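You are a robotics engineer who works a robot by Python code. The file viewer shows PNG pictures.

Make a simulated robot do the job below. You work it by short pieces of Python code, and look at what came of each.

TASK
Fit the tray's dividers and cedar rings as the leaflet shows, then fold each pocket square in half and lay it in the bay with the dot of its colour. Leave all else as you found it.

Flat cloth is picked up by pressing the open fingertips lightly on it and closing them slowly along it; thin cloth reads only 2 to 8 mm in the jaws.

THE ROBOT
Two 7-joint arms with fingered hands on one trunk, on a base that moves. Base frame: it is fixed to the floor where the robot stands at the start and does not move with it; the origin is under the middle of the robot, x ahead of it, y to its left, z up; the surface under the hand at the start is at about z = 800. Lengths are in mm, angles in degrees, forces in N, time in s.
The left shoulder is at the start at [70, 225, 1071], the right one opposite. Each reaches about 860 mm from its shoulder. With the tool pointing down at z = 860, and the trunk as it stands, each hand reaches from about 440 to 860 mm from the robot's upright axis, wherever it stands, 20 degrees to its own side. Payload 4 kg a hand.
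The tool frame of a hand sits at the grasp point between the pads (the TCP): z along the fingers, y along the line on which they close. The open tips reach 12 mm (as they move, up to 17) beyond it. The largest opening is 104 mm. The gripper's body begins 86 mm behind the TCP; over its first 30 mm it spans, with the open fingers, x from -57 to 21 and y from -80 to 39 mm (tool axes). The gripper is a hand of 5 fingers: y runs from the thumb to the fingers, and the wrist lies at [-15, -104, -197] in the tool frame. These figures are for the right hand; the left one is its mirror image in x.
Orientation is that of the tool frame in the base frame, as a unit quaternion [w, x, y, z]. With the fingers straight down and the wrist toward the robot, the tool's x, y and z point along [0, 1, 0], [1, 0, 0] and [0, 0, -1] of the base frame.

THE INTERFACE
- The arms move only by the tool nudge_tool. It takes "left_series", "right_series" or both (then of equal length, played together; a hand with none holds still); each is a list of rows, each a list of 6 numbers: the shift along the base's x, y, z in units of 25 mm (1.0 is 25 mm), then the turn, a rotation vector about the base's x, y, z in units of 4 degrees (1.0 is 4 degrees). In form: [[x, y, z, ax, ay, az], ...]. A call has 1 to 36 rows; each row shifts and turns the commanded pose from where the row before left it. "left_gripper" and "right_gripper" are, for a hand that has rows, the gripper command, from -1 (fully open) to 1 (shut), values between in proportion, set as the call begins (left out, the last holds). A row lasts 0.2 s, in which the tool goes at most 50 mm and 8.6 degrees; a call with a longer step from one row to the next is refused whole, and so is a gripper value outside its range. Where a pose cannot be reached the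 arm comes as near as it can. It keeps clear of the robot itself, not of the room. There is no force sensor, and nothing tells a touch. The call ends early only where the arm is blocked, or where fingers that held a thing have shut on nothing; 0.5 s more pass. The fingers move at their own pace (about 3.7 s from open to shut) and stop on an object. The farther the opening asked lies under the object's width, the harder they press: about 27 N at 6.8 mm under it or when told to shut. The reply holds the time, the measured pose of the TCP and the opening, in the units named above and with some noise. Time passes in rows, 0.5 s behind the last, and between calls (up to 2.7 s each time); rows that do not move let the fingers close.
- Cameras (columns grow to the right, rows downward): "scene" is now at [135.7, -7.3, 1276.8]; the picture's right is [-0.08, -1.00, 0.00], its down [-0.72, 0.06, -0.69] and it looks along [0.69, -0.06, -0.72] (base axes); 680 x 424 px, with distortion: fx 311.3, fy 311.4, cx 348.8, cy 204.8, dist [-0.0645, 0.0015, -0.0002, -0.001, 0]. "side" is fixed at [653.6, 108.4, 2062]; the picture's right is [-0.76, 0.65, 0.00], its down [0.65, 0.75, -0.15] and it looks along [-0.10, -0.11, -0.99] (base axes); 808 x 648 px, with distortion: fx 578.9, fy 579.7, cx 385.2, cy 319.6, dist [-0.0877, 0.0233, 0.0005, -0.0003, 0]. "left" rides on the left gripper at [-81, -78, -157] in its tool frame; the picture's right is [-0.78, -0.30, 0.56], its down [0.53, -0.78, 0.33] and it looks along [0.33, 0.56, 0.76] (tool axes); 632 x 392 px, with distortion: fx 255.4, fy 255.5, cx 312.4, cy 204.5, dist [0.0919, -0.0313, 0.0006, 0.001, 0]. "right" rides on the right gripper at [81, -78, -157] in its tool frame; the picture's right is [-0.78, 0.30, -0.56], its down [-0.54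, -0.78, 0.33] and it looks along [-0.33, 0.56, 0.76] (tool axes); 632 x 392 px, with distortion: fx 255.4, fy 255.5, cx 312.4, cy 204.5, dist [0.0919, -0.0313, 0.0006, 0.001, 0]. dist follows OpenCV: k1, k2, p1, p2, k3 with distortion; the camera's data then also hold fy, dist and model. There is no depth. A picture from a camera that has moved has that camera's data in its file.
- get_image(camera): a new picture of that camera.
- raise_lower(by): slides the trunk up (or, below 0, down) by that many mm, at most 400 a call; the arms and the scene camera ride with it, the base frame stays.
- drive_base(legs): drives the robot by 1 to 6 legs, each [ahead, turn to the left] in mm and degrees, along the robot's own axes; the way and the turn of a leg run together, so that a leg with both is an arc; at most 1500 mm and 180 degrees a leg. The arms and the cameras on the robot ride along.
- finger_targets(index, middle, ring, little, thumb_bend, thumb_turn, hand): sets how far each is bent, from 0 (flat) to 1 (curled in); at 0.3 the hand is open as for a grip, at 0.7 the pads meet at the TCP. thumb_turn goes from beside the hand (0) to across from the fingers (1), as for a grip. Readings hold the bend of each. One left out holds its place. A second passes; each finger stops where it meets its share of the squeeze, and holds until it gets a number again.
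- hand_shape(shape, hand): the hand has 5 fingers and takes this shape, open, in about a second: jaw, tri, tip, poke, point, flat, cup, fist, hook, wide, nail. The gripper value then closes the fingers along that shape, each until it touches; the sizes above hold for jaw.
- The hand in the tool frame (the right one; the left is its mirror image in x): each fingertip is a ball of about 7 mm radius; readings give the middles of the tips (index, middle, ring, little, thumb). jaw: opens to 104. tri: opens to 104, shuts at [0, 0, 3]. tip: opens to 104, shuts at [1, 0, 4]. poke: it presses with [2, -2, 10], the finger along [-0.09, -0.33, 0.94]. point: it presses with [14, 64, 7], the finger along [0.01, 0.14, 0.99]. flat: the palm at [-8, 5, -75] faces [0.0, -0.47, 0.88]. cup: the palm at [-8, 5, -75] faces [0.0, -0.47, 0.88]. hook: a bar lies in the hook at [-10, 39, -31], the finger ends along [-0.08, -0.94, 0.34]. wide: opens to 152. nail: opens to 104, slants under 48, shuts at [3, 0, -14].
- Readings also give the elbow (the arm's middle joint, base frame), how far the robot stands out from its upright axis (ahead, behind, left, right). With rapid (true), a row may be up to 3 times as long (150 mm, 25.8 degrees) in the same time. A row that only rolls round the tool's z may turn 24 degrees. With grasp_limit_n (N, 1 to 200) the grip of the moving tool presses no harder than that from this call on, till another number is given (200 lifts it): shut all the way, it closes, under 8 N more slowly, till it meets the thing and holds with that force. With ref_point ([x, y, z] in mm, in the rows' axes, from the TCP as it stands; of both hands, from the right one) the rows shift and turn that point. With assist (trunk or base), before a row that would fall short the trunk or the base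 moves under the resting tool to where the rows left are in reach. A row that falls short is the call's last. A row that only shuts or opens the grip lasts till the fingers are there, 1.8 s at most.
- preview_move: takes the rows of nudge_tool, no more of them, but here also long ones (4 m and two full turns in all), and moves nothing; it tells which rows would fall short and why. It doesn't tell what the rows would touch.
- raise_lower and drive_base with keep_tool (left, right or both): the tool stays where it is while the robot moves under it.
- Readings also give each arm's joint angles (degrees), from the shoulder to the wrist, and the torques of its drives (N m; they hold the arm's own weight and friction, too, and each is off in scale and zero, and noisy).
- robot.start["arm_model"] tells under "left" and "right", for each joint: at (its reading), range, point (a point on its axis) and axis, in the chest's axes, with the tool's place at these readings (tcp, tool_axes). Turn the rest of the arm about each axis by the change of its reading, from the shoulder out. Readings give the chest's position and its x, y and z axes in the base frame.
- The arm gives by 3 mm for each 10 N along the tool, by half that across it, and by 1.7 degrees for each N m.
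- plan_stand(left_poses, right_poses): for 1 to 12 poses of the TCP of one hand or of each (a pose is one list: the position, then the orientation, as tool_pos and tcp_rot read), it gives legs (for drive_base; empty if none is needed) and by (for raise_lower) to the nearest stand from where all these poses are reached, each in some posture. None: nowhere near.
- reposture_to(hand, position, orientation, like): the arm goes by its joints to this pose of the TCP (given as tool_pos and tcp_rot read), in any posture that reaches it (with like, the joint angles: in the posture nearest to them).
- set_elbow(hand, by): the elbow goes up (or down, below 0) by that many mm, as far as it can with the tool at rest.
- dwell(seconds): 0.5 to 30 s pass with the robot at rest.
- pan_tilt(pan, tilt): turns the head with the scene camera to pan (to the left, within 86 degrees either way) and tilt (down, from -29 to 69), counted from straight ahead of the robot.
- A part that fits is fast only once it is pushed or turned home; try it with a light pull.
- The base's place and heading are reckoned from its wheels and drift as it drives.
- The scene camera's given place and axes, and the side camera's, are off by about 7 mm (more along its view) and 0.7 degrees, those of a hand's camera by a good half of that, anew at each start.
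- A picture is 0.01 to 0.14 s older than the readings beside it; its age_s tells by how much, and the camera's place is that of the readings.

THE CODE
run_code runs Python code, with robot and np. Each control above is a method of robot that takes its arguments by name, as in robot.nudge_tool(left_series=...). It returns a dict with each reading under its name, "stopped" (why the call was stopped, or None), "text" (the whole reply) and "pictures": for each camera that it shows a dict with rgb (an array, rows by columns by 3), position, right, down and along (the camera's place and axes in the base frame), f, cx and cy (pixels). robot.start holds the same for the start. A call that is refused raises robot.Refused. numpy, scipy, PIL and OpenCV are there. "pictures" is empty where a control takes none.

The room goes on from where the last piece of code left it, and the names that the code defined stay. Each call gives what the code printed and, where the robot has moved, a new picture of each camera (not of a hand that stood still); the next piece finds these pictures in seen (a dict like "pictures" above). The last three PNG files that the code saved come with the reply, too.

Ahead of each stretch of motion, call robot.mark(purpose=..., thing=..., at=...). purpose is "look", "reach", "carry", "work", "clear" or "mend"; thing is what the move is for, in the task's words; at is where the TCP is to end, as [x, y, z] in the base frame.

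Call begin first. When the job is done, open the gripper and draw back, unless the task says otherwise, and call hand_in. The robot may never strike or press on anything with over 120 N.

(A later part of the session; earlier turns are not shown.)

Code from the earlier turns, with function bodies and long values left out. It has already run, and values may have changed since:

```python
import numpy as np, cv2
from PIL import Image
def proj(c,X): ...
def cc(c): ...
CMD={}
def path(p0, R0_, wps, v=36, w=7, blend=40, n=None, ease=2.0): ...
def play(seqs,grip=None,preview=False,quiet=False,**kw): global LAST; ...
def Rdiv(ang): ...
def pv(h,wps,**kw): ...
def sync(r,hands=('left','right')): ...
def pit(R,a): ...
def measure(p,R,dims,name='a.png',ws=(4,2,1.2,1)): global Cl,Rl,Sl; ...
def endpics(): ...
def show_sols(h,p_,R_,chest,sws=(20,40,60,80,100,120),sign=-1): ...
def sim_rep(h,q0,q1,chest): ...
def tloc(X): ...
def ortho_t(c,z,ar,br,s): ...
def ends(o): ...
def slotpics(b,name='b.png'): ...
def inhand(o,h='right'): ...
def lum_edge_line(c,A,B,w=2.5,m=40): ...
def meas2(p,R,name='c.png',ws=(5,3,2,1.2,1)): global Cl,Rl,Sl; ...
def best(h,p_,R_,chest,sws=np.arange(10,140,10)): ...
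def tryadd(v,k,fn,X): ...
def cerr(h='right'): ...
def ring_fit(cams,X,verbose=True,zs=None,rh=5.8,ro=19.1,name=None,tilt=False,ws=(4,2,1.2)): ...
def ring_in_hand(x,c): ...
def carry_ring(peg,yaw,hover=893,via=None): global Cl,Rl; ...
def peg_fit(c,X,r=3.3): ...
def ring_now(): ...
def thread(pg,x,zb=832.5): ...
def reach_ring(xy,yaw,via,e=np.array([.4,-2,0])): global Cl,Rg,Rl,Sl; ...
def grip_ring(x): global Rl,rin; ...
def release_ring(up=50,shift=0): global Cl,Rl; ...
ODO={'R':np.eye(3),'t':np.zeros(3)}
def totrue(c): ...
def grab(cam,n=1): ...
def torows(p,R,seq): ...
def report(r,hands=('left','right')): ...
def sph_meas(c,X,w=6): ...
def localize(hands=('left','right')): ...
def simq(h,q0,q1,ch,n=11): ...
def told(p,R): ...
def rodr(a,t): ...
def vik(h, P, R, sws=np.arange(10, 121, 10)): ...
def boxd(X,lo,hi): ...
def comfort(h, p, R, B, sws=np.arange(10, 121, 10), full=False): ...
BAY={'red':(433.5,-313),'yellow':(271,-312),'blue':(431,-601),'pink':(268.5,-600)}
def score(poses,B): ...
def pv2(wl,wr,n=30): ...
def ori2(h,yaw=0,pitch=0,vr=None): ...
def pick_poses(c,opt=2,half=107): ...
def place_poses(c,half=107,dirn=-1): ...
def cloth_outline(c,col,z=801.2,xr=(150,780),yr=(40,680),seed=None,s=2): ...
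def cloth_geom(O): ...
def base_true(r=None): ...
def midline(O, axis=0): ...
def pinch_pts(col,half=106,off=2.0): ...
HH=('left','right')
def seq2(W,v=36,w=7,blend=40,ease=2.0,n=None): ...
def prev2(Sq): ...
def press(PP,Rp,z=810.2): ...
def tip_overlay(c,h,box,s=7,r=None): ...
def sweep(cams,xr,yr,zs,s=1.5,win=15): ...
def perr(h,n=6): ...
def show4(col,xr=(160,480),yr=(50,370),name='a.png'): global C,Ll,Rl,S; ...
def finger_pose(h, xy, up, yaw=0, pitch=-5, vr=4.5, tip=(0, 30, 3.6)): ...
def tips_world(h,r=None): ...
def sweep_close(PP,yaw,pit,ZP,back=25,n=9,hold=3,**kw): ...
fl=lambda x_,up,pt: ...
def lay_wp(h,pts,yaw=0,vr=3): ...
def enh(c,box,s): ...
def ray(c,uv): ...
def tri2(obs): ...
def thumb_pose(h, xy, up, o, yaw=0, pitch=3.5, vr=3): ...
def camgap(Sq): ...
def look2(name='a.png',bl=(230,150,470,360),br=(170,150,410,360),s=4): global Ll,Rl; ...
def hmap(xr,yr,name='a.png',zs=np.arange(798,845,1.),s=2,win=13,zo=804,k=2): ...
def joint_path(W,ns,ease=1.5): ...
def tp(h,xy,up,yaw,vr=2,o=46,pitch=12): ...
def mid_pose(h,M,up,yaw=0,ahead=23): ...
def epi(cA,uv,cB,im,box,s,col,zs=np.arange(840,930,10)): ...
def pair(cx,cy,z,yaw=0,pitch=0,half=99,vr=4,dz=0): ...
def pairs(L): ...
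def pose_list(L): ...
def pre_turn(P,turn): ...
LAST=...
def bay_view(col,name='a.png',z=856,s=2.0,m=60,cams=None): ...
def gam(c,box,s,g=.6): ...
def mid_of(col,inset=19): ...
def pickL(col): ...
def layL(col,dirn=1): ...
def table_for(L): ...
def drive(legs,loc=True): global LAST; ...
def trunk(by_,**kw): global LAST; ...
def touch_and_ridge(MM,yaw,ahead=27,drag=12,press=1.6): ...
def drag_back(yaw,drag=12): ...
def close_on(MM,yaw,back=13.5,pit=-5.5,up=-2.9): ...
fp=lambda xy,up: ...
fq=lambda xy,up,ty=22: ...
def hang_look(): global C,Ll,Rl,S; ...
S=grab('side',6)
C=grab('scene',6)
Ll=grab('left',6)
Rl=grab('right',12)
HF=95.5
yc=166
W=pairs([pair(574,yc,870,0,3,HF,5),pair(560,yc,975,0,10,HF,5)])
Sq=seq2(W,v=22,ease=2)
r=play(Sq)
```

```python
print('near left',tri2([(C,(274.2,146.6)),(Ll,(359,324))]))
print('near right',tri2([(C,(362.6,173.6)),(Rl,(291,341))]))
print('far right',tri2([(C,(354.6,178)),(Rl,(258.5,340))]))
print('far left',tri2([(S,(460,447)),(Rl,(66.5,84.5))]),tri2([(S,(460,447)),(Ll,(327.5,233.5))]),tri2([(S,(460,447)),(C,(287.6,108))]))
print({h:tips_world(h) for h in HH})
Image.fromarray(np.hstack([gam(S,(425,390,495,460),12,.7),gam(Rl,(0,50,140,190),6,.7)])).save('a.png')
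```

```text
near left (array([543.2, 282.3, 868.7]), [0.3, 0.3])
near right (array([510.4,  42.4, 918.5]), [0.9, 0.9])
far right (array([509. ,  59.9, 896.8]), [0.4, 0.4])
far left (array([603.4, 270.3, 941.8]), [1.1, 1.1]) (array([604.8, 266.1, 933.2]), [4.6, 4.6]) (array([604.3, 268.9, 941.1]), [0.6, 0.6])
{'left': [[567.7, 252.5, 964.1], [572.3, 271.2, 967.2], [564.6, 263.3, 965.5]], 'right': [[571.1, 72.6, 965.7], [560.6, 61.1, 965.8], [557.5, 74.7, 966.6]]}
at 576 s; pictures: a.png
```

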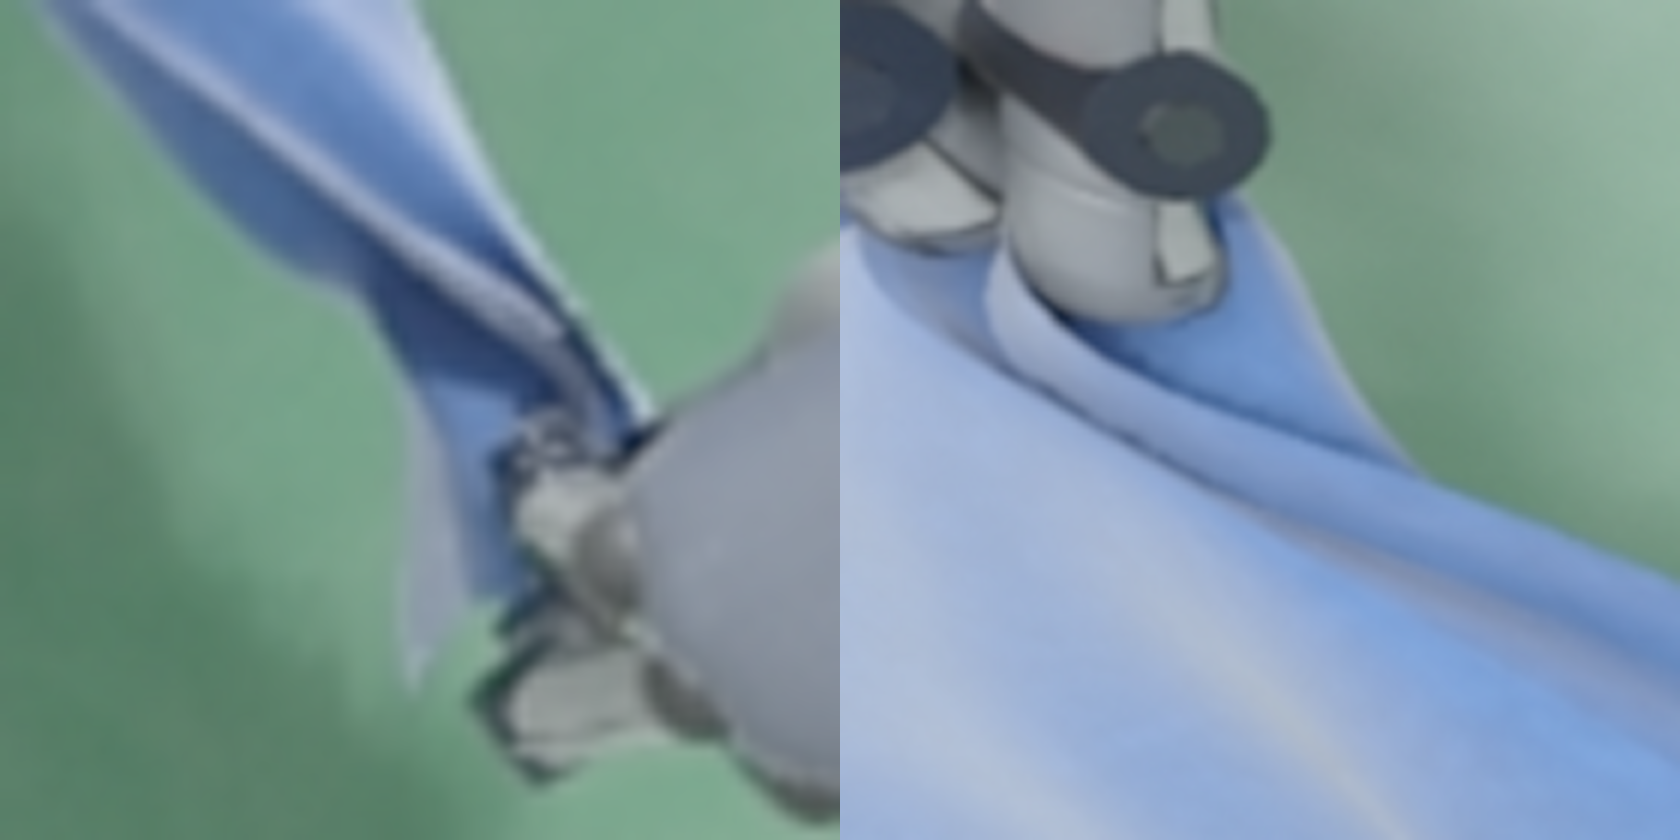

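```python
C=grab('scene',10); Ll=grab('left',10); Rl=grab('right',10); S=grab('side',10)
Image.fromarray(np.hstack([gam(Rl,(210,200,350,360),6,.8),gam(Ll,(512,30,632,190),6,.8)])).save('a.png')
Image.fromarray(gam(C,(260,95,380,190),12,.8)).save('b.png')
Image.fromarray(gam(S,(385,325,495,460),10,.8)).save('c.png')
```

```text
at 576 s; pictures: a.png, b.png, c.png
```

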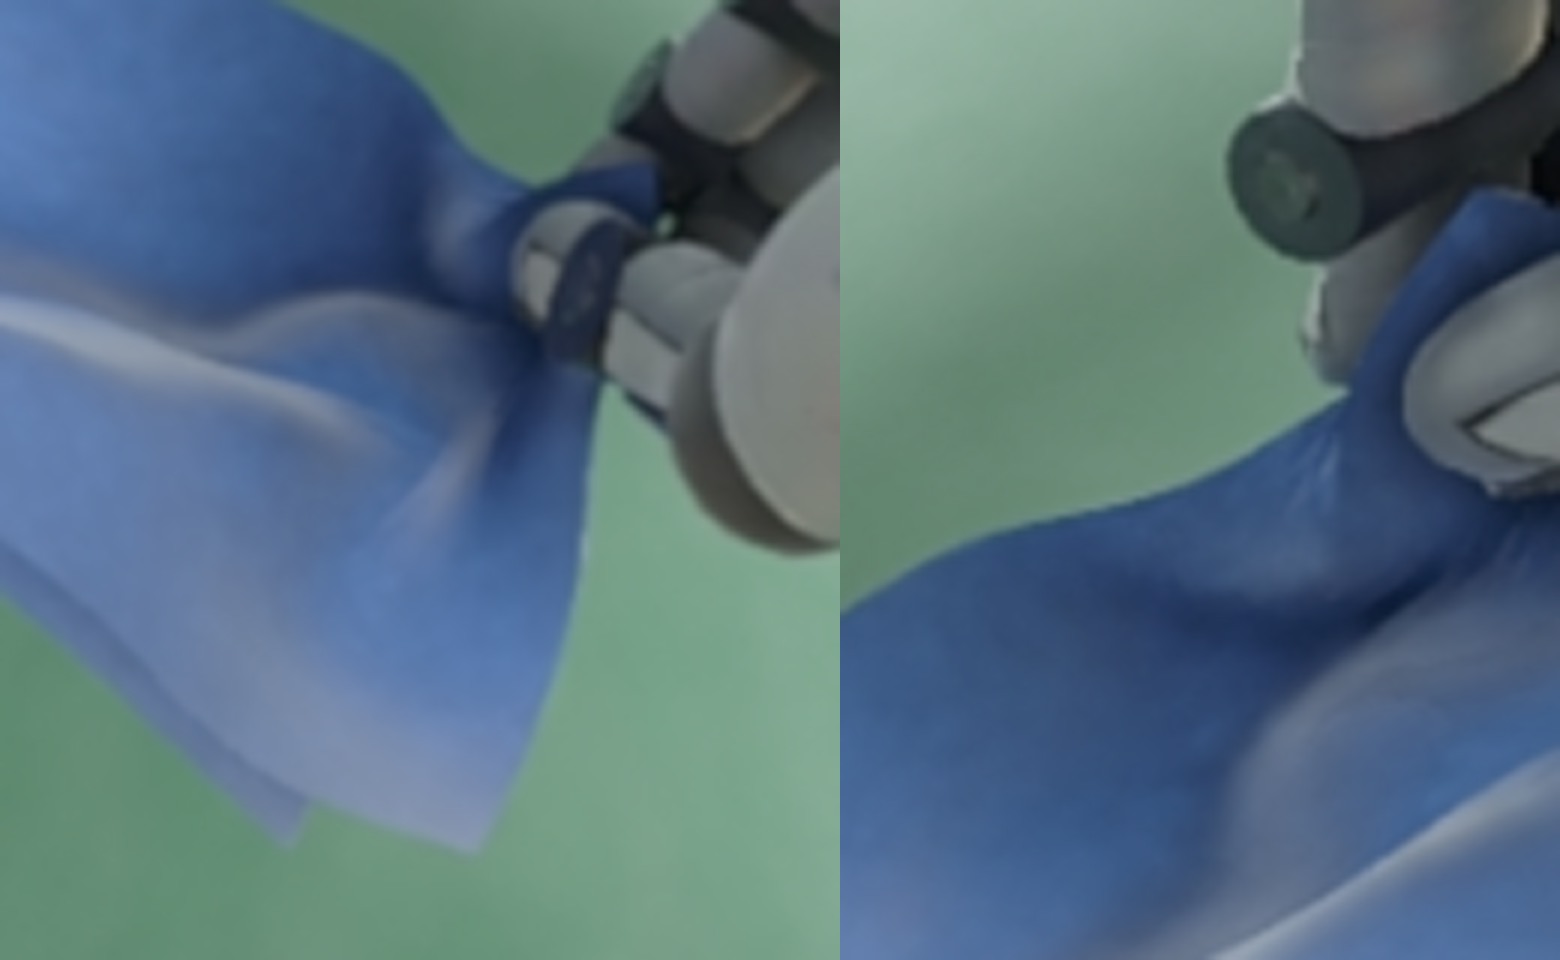

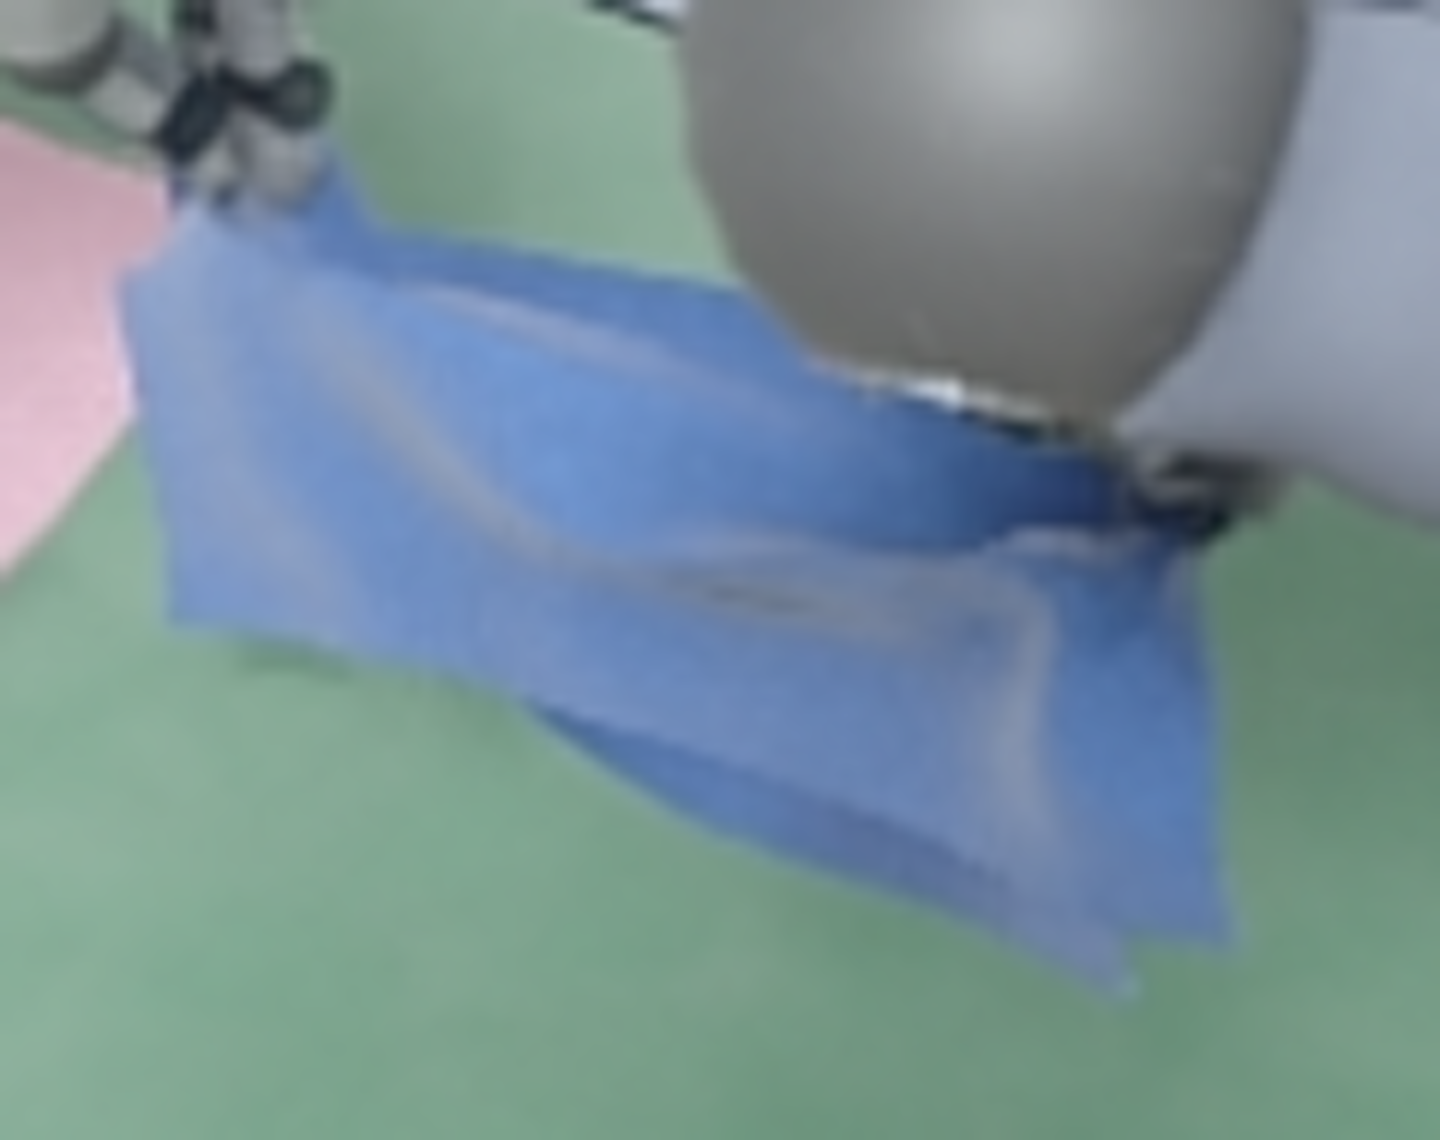

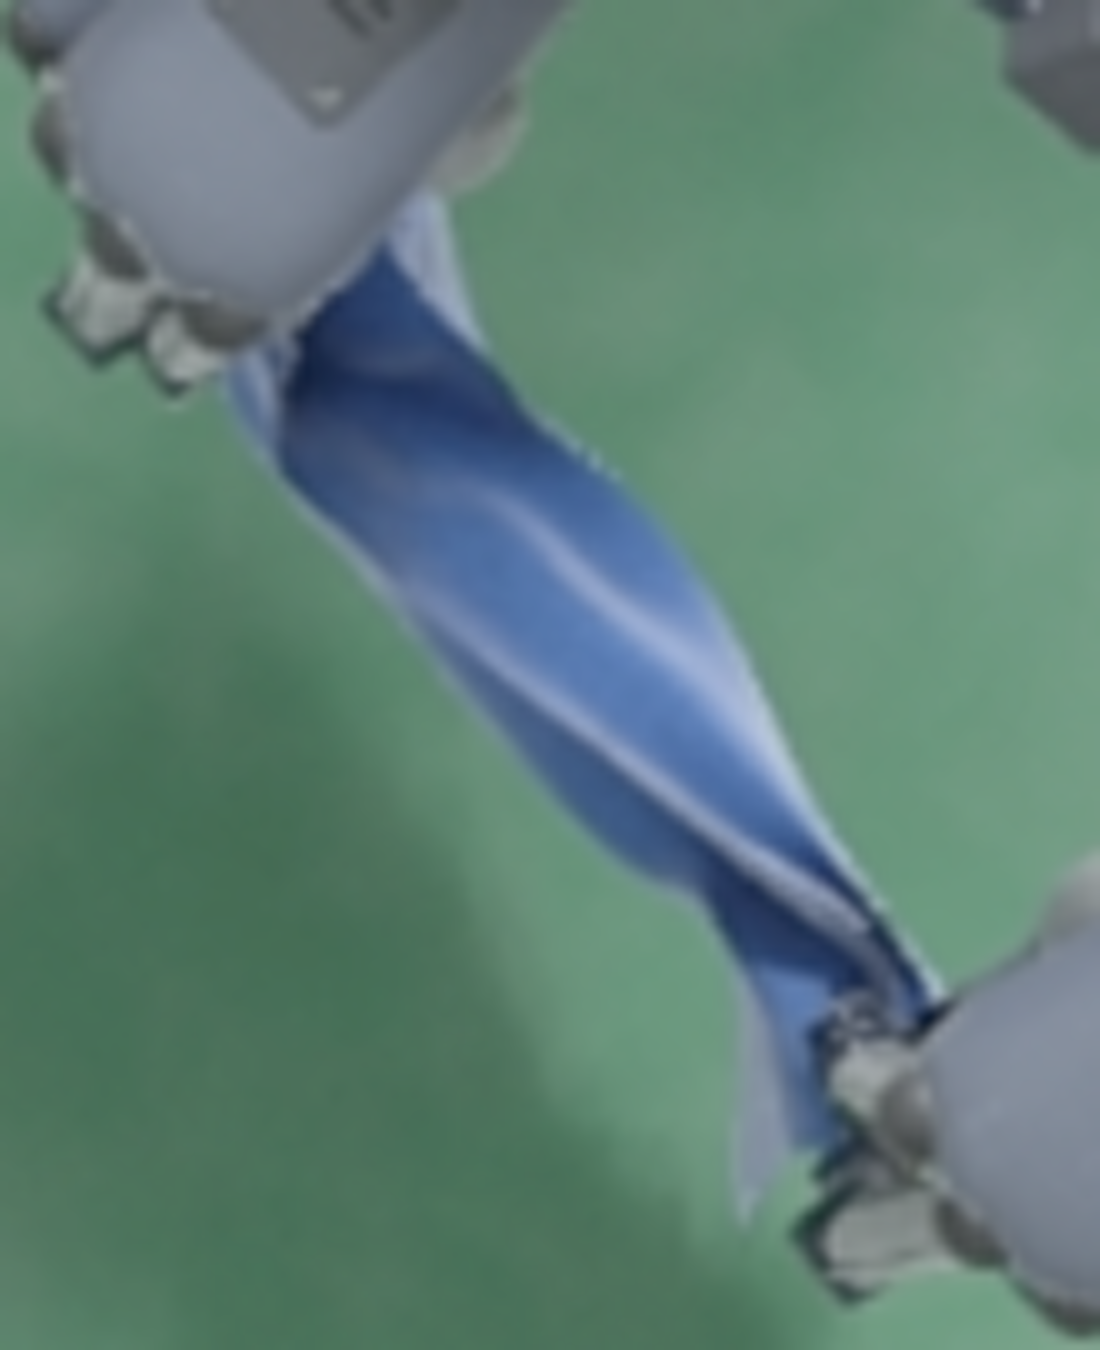

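```python
def match_edge(camA,ptsA,camB,polyB):
    polyB=np.array(polyB,float); tt=np.linspace(0,len(polyB)-1,200); PB=np.stack([np.interp(tt,np.arange(len(polyB)),polyB[:,k]) for k in range(2)],1); out=[]
    for a in ptsA:
        res=[tri2([(camA,a),(camB,b)]) for b in PB[::2]]; 
        cA,cB=cc(camA),cc(camB); dA=ray(cA,a); e=[]
        for b in PB[::2]:
            dB=ray(cB,b); n=np.cross(dA,dB); e.append(abs((cB['position']-cA['position'])@n)/np.linalg.norm(n))
        i=int(np.argmin(e)); out.append(res[i][0]); print(a,res[i])
    out=np.array(out); print('len',np.linalg.norm(np.diff(out,axis=0),axis=1).sum()); return out
A=[(210+x/6,200+y/6) for x,y in [(601,380),(590,450),(584,540),(572,610),(545,700),(510,785),(478,852)]]
B=[(260+x/12,95+y/12) for x,y in [(1170,500),(1190,550),(1208,650),(1220,760),(1228,860),(1236,945)]]
E=match_edge(Rl,A,C,B)
print(cc(C)['position'],cc(Rl)['position'])
```

```text
(310.1666666666667, 263.3333333333333) (array([543.5,  69.5, 977.4]), [0.0, 0.0])
(308.3333333333333, 275.0) (array([540.6,  63.9, 967.3]), [0.1, 0.1])
(307.3333333333333, 290.0) (array([533.4,  58.8, 961.1]), [0.1, 0.1])
(305.3333333333333, 301.6666666666667) (array([528. ,  54.9, 954.2]), [0.1, 0.1])
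(300.8333333333333, 316.6666666666667) (array([521.4,  50.4, 943.5]), [0.0, 0.0])
(295.0, 330.83333333333337) (array([515.2,  46. , 930.2]), [0.0, 0.0])
(289.6666666666667, 342.0) (array([510.4,  42.3, 917.7]), [0.0, 0.0])
len 74.84576701127578
[ 124.78685045  -99.66322783 1388.5428353 ] [ 450.99239146  136.99563194 1122.15282141]
at 576 s; pictures: none, as the robot has not moved
```

```python
bx,by=BAY['blue']; xw=bx-78.5; HF=97
L=[pair(xw-55,by,1000,0,10,HF,5),pair(xw-55,by,940,0,6,HF,5),pair(xw+5,by,915,0,3,HF,5),pair(xw+55,by,860,0,0,HF,5),pair(xw+111,by,851,0,0,HF,5)]
b=base_true(); print(b)
hd=np.arange(-60,-14,5.)
for cz in (1130,1200,1260,1320,1380):
    B=np.array([[b[0],b[1],h_,cz] for h_ in hd]); print(cz,score(pose_list(L),B).round(0))
print(hd)
for i,p in enumerate(L):
    B=np.array([[b[0],b[1],h_,1200] for h_ in hd]); print(i,[comfort(h,*p[h],B).round(0) for h in HH])
for yw in (-10,-20,-30):
    p=pair(xw-55,by,1000,yw,10,HF,5); print(yw,[comfort(h,*p[h],B).round(0) for h in HH])
```

```text
[   0.04861046 -149.26085842   20.52000548 1201.8       ]
1130 [-25.  -4.   7.   8.  10.   8.   4.  -0.  -5. -10.]
1200 [-37. -17.   3.  12.  11.   8.   3.  -1.  -6. -10.]
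1260 [-53. -33. -14.   5.  10.   6.   3.  -1.  -5. -10.]
1320 [-74. -55. -36. -17.   1.   7.   4.   1.  -4. -10.]
1380 [-99. -81. -62. -45. -27. -10.   5.   1. -18. -21.]
[-60. -55. -50. -45. -40. -35. -30. -25. -20. -15.]
0 [array([ 10.,  11.,  11.,  12.,  11.,   8.,   3.,  -1.,  -6., -10.]), array([53., 59., 54., 49., 44., 40., 37., 34., 31., 29.])]
1 [array([ 9., 11., 15., 15., 13.,  8.,  5.,  1., -4., -9.]), array([50., 58., 57., 52., 47., 43., 40., 36., 34., 32.])]
2 [array([16., 17., 20., 24., 21., 16., 12.,  8.,  2., -3.]), array([36., 45., 54., 62., 60., 55., 51., 47., 43., 41.])]
3 [array([23., 26., 27., 28., 26., 22., 18., 12.,  6., -1.]), array([ 7., 27., 40., 49., 58., 66., 65., 60., 56., 53.])]
4 [array([28., 29., 29., 30., 30., 26., 21., 14.,  7., -0.]), array([-37., -17.,   3.,  23.,  42.,  55.,  63.,  69.,  68.,  64.])]
-10 [array([14., 15., 16., 18., 16., 13.,  9.,  5.,  0., -5.]), array([56., 50., 45., 41., 36., 33., 29., 26., 24., 22.])]
-20 [array([20., 21., 23., 24., 21., 19., 15., 11.,  5.,  0.]), array([47., 42., 37., 33., 29., 25., 22., 19., 17., 15.])]
-30 [array([18., 22., 26., 30., 28., 24., 21., 15., 10.,  5.]), array([40., 35., 30., 26., 22., 19., 15., 13., 11.,  9.])]
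at 576 s; pictures: none, as the robot has not moved
```

```python
TURN=-64.5
Pp=pre_turn(pair(xw-50,by,1000,-12,10,HF,5),TURN); print({h:Pp[h][0].round(0) for h in HH})
c0=np.array([560,166,975.]); c1=(Pp['left'][0]+Pp['right'][0])/2; y1=-12-TURN
L=[pair(*(c0+(c1-c0)*t)[:2],975+25*min(1,2*t),y1*t,10,95.5+1.5*t,5) for t in (.25,.5,.75,1)]
Sq=seq2(pairs(L),v=34,w=6,blend=20,ease=3); print(camgap(Sq),prev2(Sq))
print([round(np.linalg.norm(a[0]-b_[0]),1) for a,b_ in zip(Sq['left'],Sq['right'])])
B=np.array([[b[0],b[1],b[2],1200]]); print([score(pose_list([p]),B).round(0) for p in L])
```

```text
{'left': array([ 461.,  -12., 1000.]), 'right': array([ 615., -130., 1000.])}
[22, 21, 21, 21, 20, 21, 21, 21, 22, 23, 24, 25] (12, 'every row is in reach')
[190.7, 189.9, 189.9, 190.3, 189.9, 190.5, 190.2, 191.2, 191.6, 192.4, 193.5, 194.0]
[array([39.]), array([30.]), array([29.]), array([20.])]
at 576 s; pictures: scene, side
```

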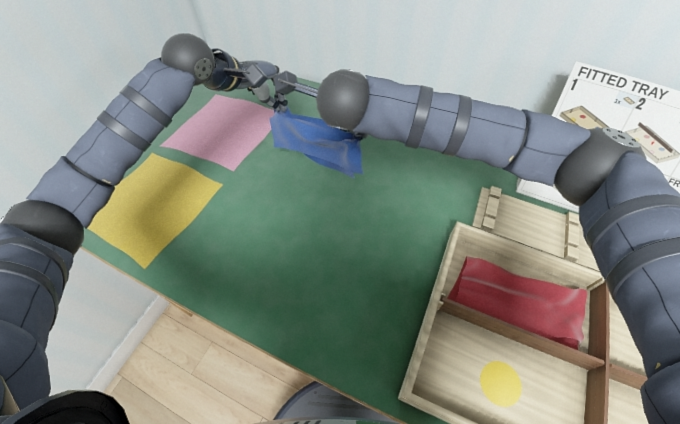

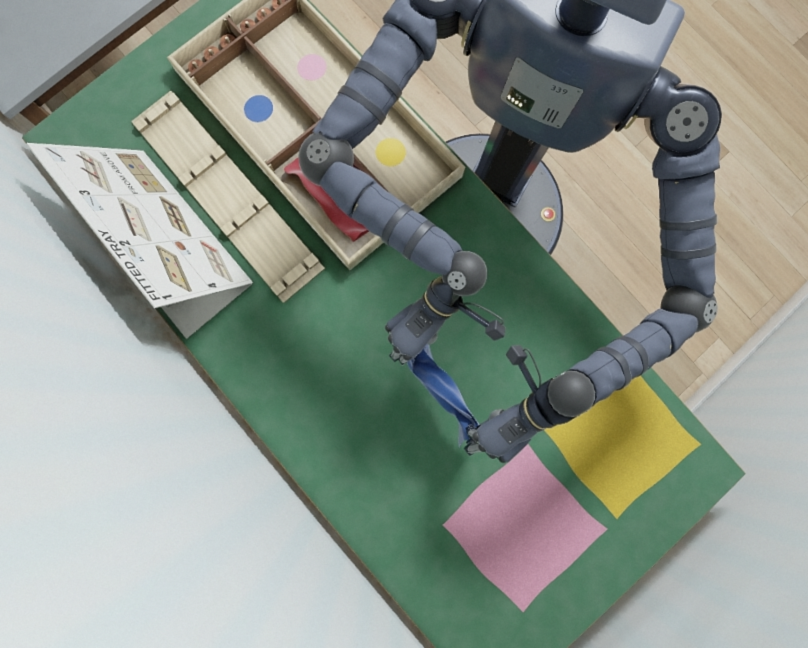

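```python
robot.mark(purpose='carry',thing='blue pocket square',at=[xw-50,by,1000])
r=play(Sq)
if not r['stopped']:
    r=drive([[0,TURN]])
    hang_look()
    print({h:tips_world(h) for h in HH})
```

```text
left pos [459.9 -11.1 998.2] err [-1.1  0.6 -1.8] roterr [-0.   0.  -0.1] open 0.0 q [89.1, 4.2, -94.4, 107.9, 49.6, -115.2, 129.5]
right pos [ 613.7 -129.   999.7] err [-1.3  0.8 -0.3] roterr [0.1 0.1 0.1] open 2.5 q [78.5, 59.8, -80.3, 105.5, 76.4, -44.4, 17.6]
t 578.7 stopped None chest [0.9, -152.8, 1201.7] base [0.4, -152.2, 20.6]
stopped None [-0.6, -153.0, -43.5]
left wrist off by [ 6.8 -2.7  0. ] inliers 6
right wrist off by [9.4 0.5 0. ] inliers 10
correction [ 3.47 -2.47  0.46]
[   3.7 -152.5  -43.1 1201.6] {'left': array([ 333.1, -503.4,  998. ]), 'right': array([ 295.2, -693.9,  999. ])}
scene (338, 88, 508, 258)
side (212, 0, 362, 119)
{'left': [[335.8, -514.9, 988.8], [348.3, -498.3, 990.6], [338.4, -503.6, 990.5]], 'right': [[306.9, -695.0, 990.8], [285.1, -703.0, 994.9], [295.8, -689.5, 991.8]]}
at 583 s; pictures: scene, right, left, side, a.png, b.png
```

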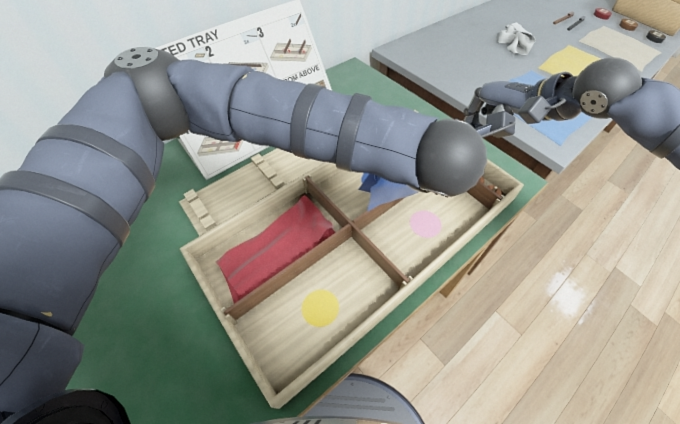

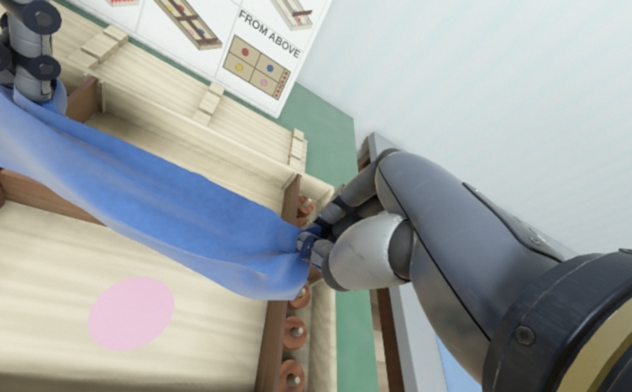

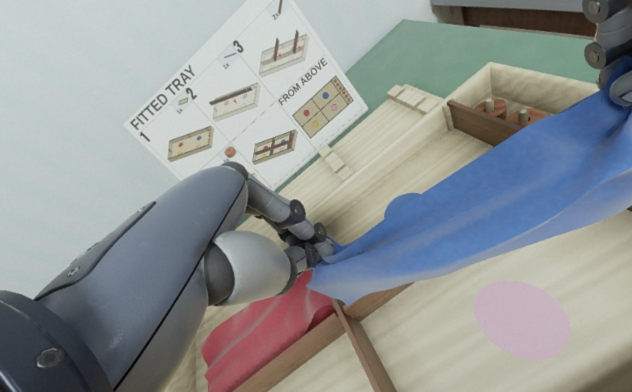

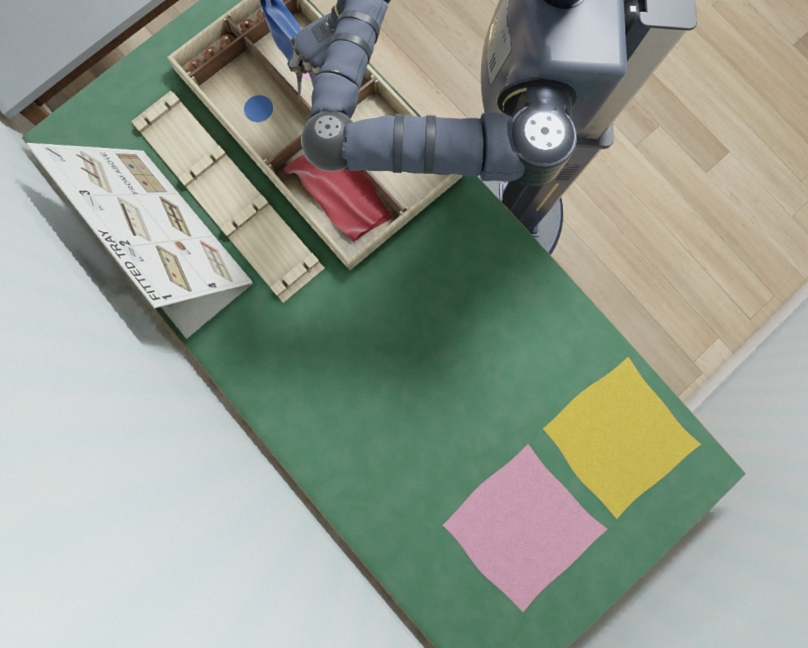

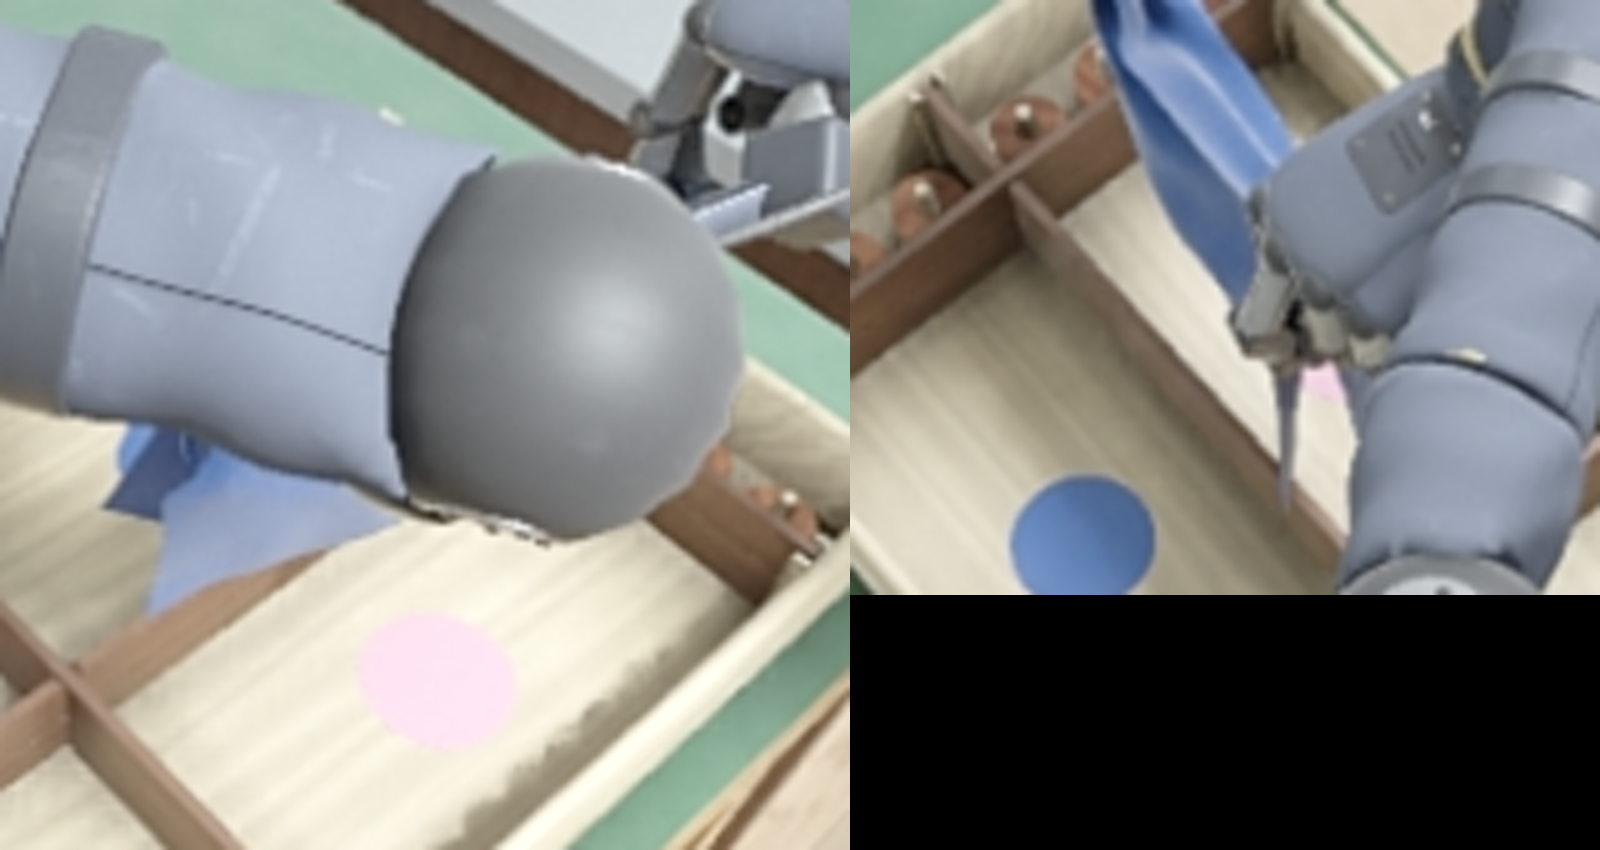

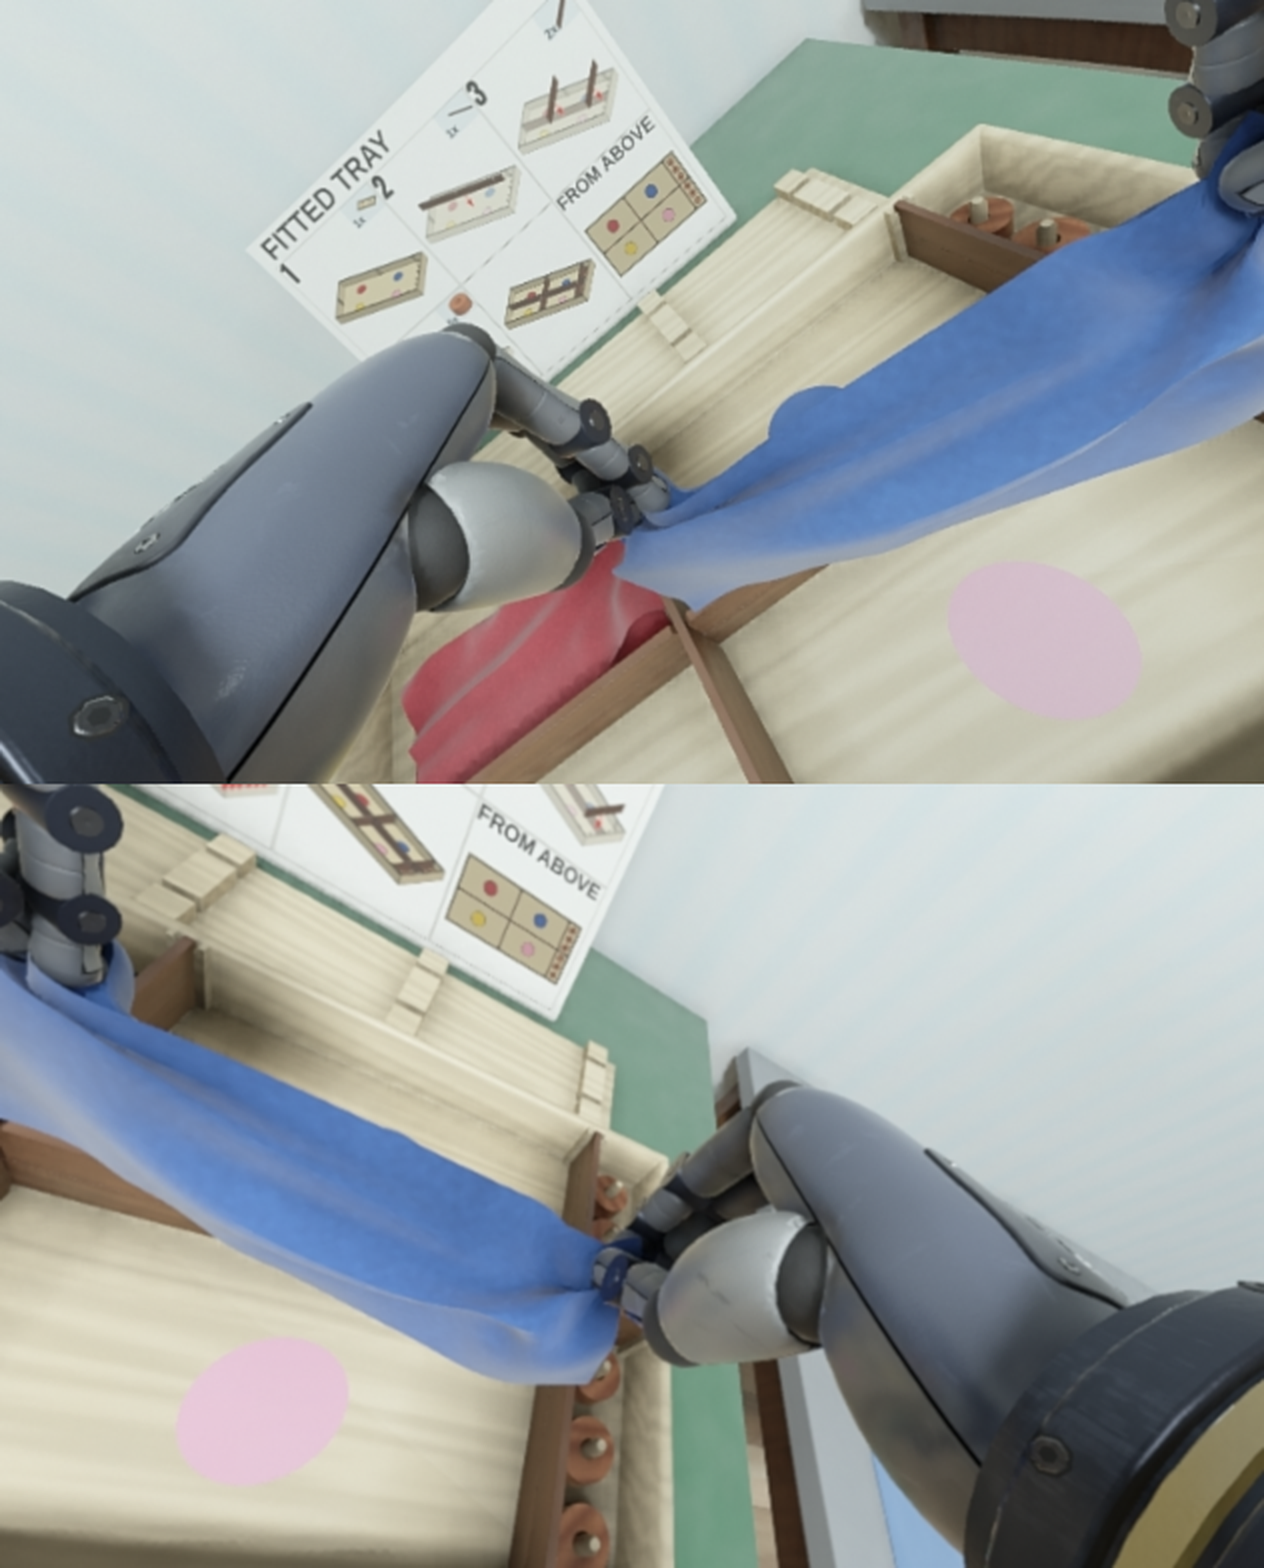

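```python
bay_view('blue','a.png',z=856,s=1.8,m=110)
print(LAST['right_fingertips'],LAST['left_fingertips'],LAST['right_bend'],LAST['left_bend'])
```

```text
[[1.2, 11.7, 4.2], [-10.2, -7.1, -4.3], [-25.3, -4.0, -64.8], [-36.5, -5.1, -69.9], [4.8, 0.3, 0.2]] [[-10.2, 4.8, 4.1], [8.5, 13.9, 2.2], [25.3, -5.0, -65.9], [36.9, -6.1, -70.8], [1.1, 5.6, 0.2]] [0.65, 0.75, 1.0, 1.0, 0.73, 1.0] [0.7, 0.67, 1.0, 1.0, 0.7, 1.0]
at 583 s; pictures: a.png
```

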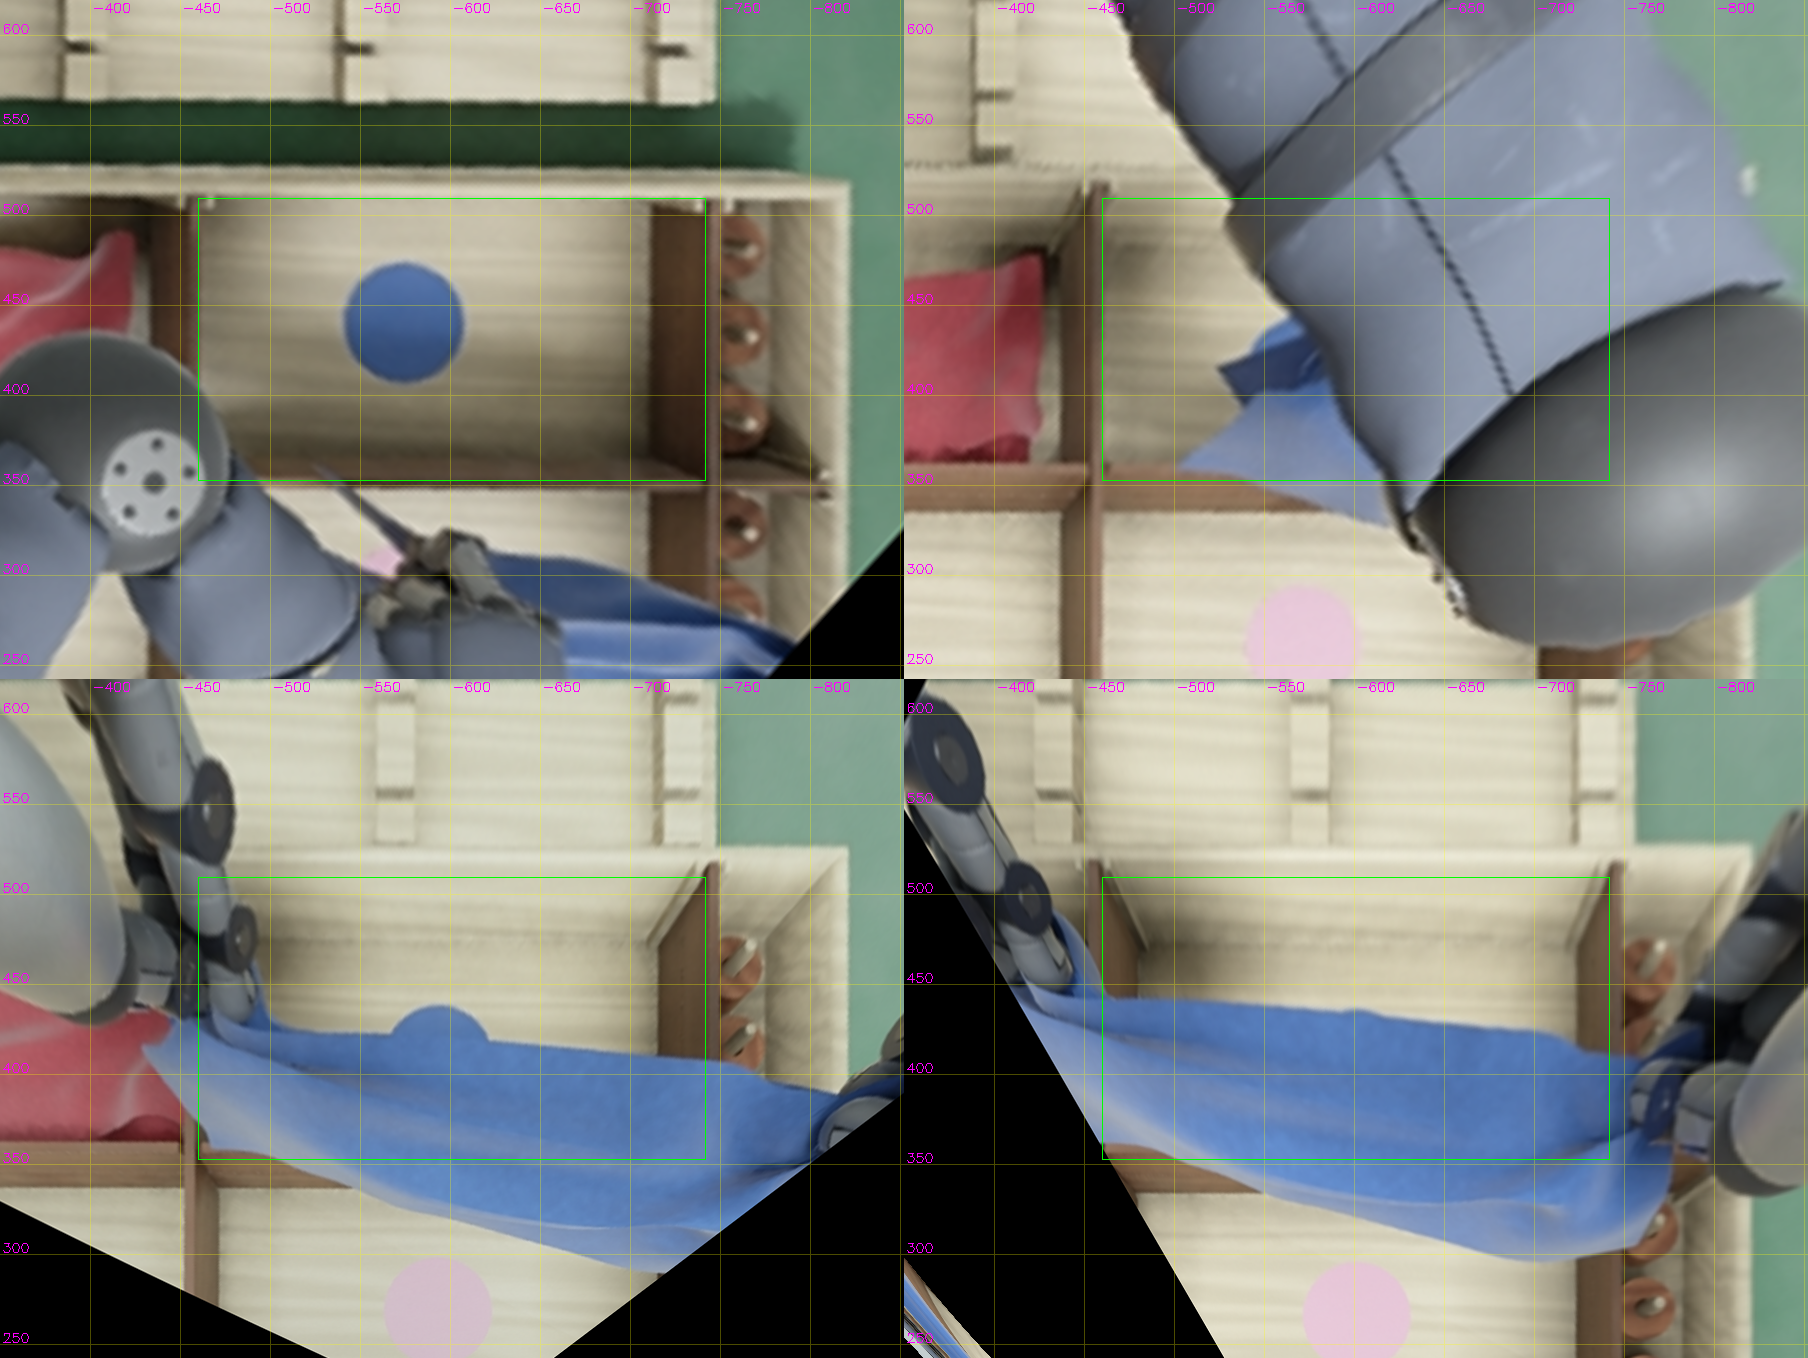

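```python
x=np.array([3.47,-2.47,0.46]); Ri=Rdiv(-x[2]); ODO['t']=Ri@(ODO['t']-np.r_[x[:2],0]); ODO['R']=Ri@ODO['R']; sync(None)
print(base_true(),{h:CMD[h][0].round(1) for h in HH})
C=grab('scene',3); Ll=grab('left',3); Rl=grab('right',3)
print('far left',tri2([(S,(299,102.4)),(C,(359,189.6))]))
print('near left',tri2([(Ll,(348,305)),(C,(367.6,211))]))
bay_view('blue','a.png',z=856,s=1.5,m=110)
HF=96.5
L=[pair(xw-58,by,962,-4,8,HF,5),pair(xw-45,by,932,0,6,HF,5),pair(xw+5,by,910,0,3,HF,5),pair(xw+55,by,862,0,0,HF,5),pair(xw+100,by,852,0,0,HF,5)]
Sq=joint_path(pairs(L),[3,2,3,4,3],ease=1.5); print(camgap(Sq),prev2(Sq))
print(np.array([(a[0]+b_[0])/2 for a,b_ in zip(Sq['left'],Sq['right'])]).round(0))
```

```text
[  -0.95114952 -150.06102689  -43.58136257 1201.6       ] {'left': array([ 325.6, -503.6,  998. ]), 'right': array([ 286.1, -693.7,  999. ])}
far left (array([ 374.6, -496.1,  909.1]), [0.9, 0.9])
near left (array([ 331.4, -481. ,  898.8]), [0.1, 0.1])
[25, 24, 24, 24, 24, 24, 24, 24, 24, 24, 24, 24, 24, 24, 24, 24, 24] (17, 'every row is in reach')
[[ 305. -599.  995.]
 [ 301. -600.  983.]
 [ 297. -600.  971.]
 [ 296. -601.  959.]
 [ 302. -601.  945.]
 [ 310. -601.  932.]
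 [ 325. -601.  924.]
 [ 341. -601.  917.]
 [ 357. -601.  910.]
 [ 369. -601.  899.]
 [ 381. -601.  887.]
 [ 393. -601.  876.]
 [ 405. -601.  865.]
 [ 419. -601.  859.]
 [ 433. -601.  856.]
 [ 448. -601.  853.]
 [ 452. -601.  852.]]
at 583 s; pictures: scene, side, a.png
```

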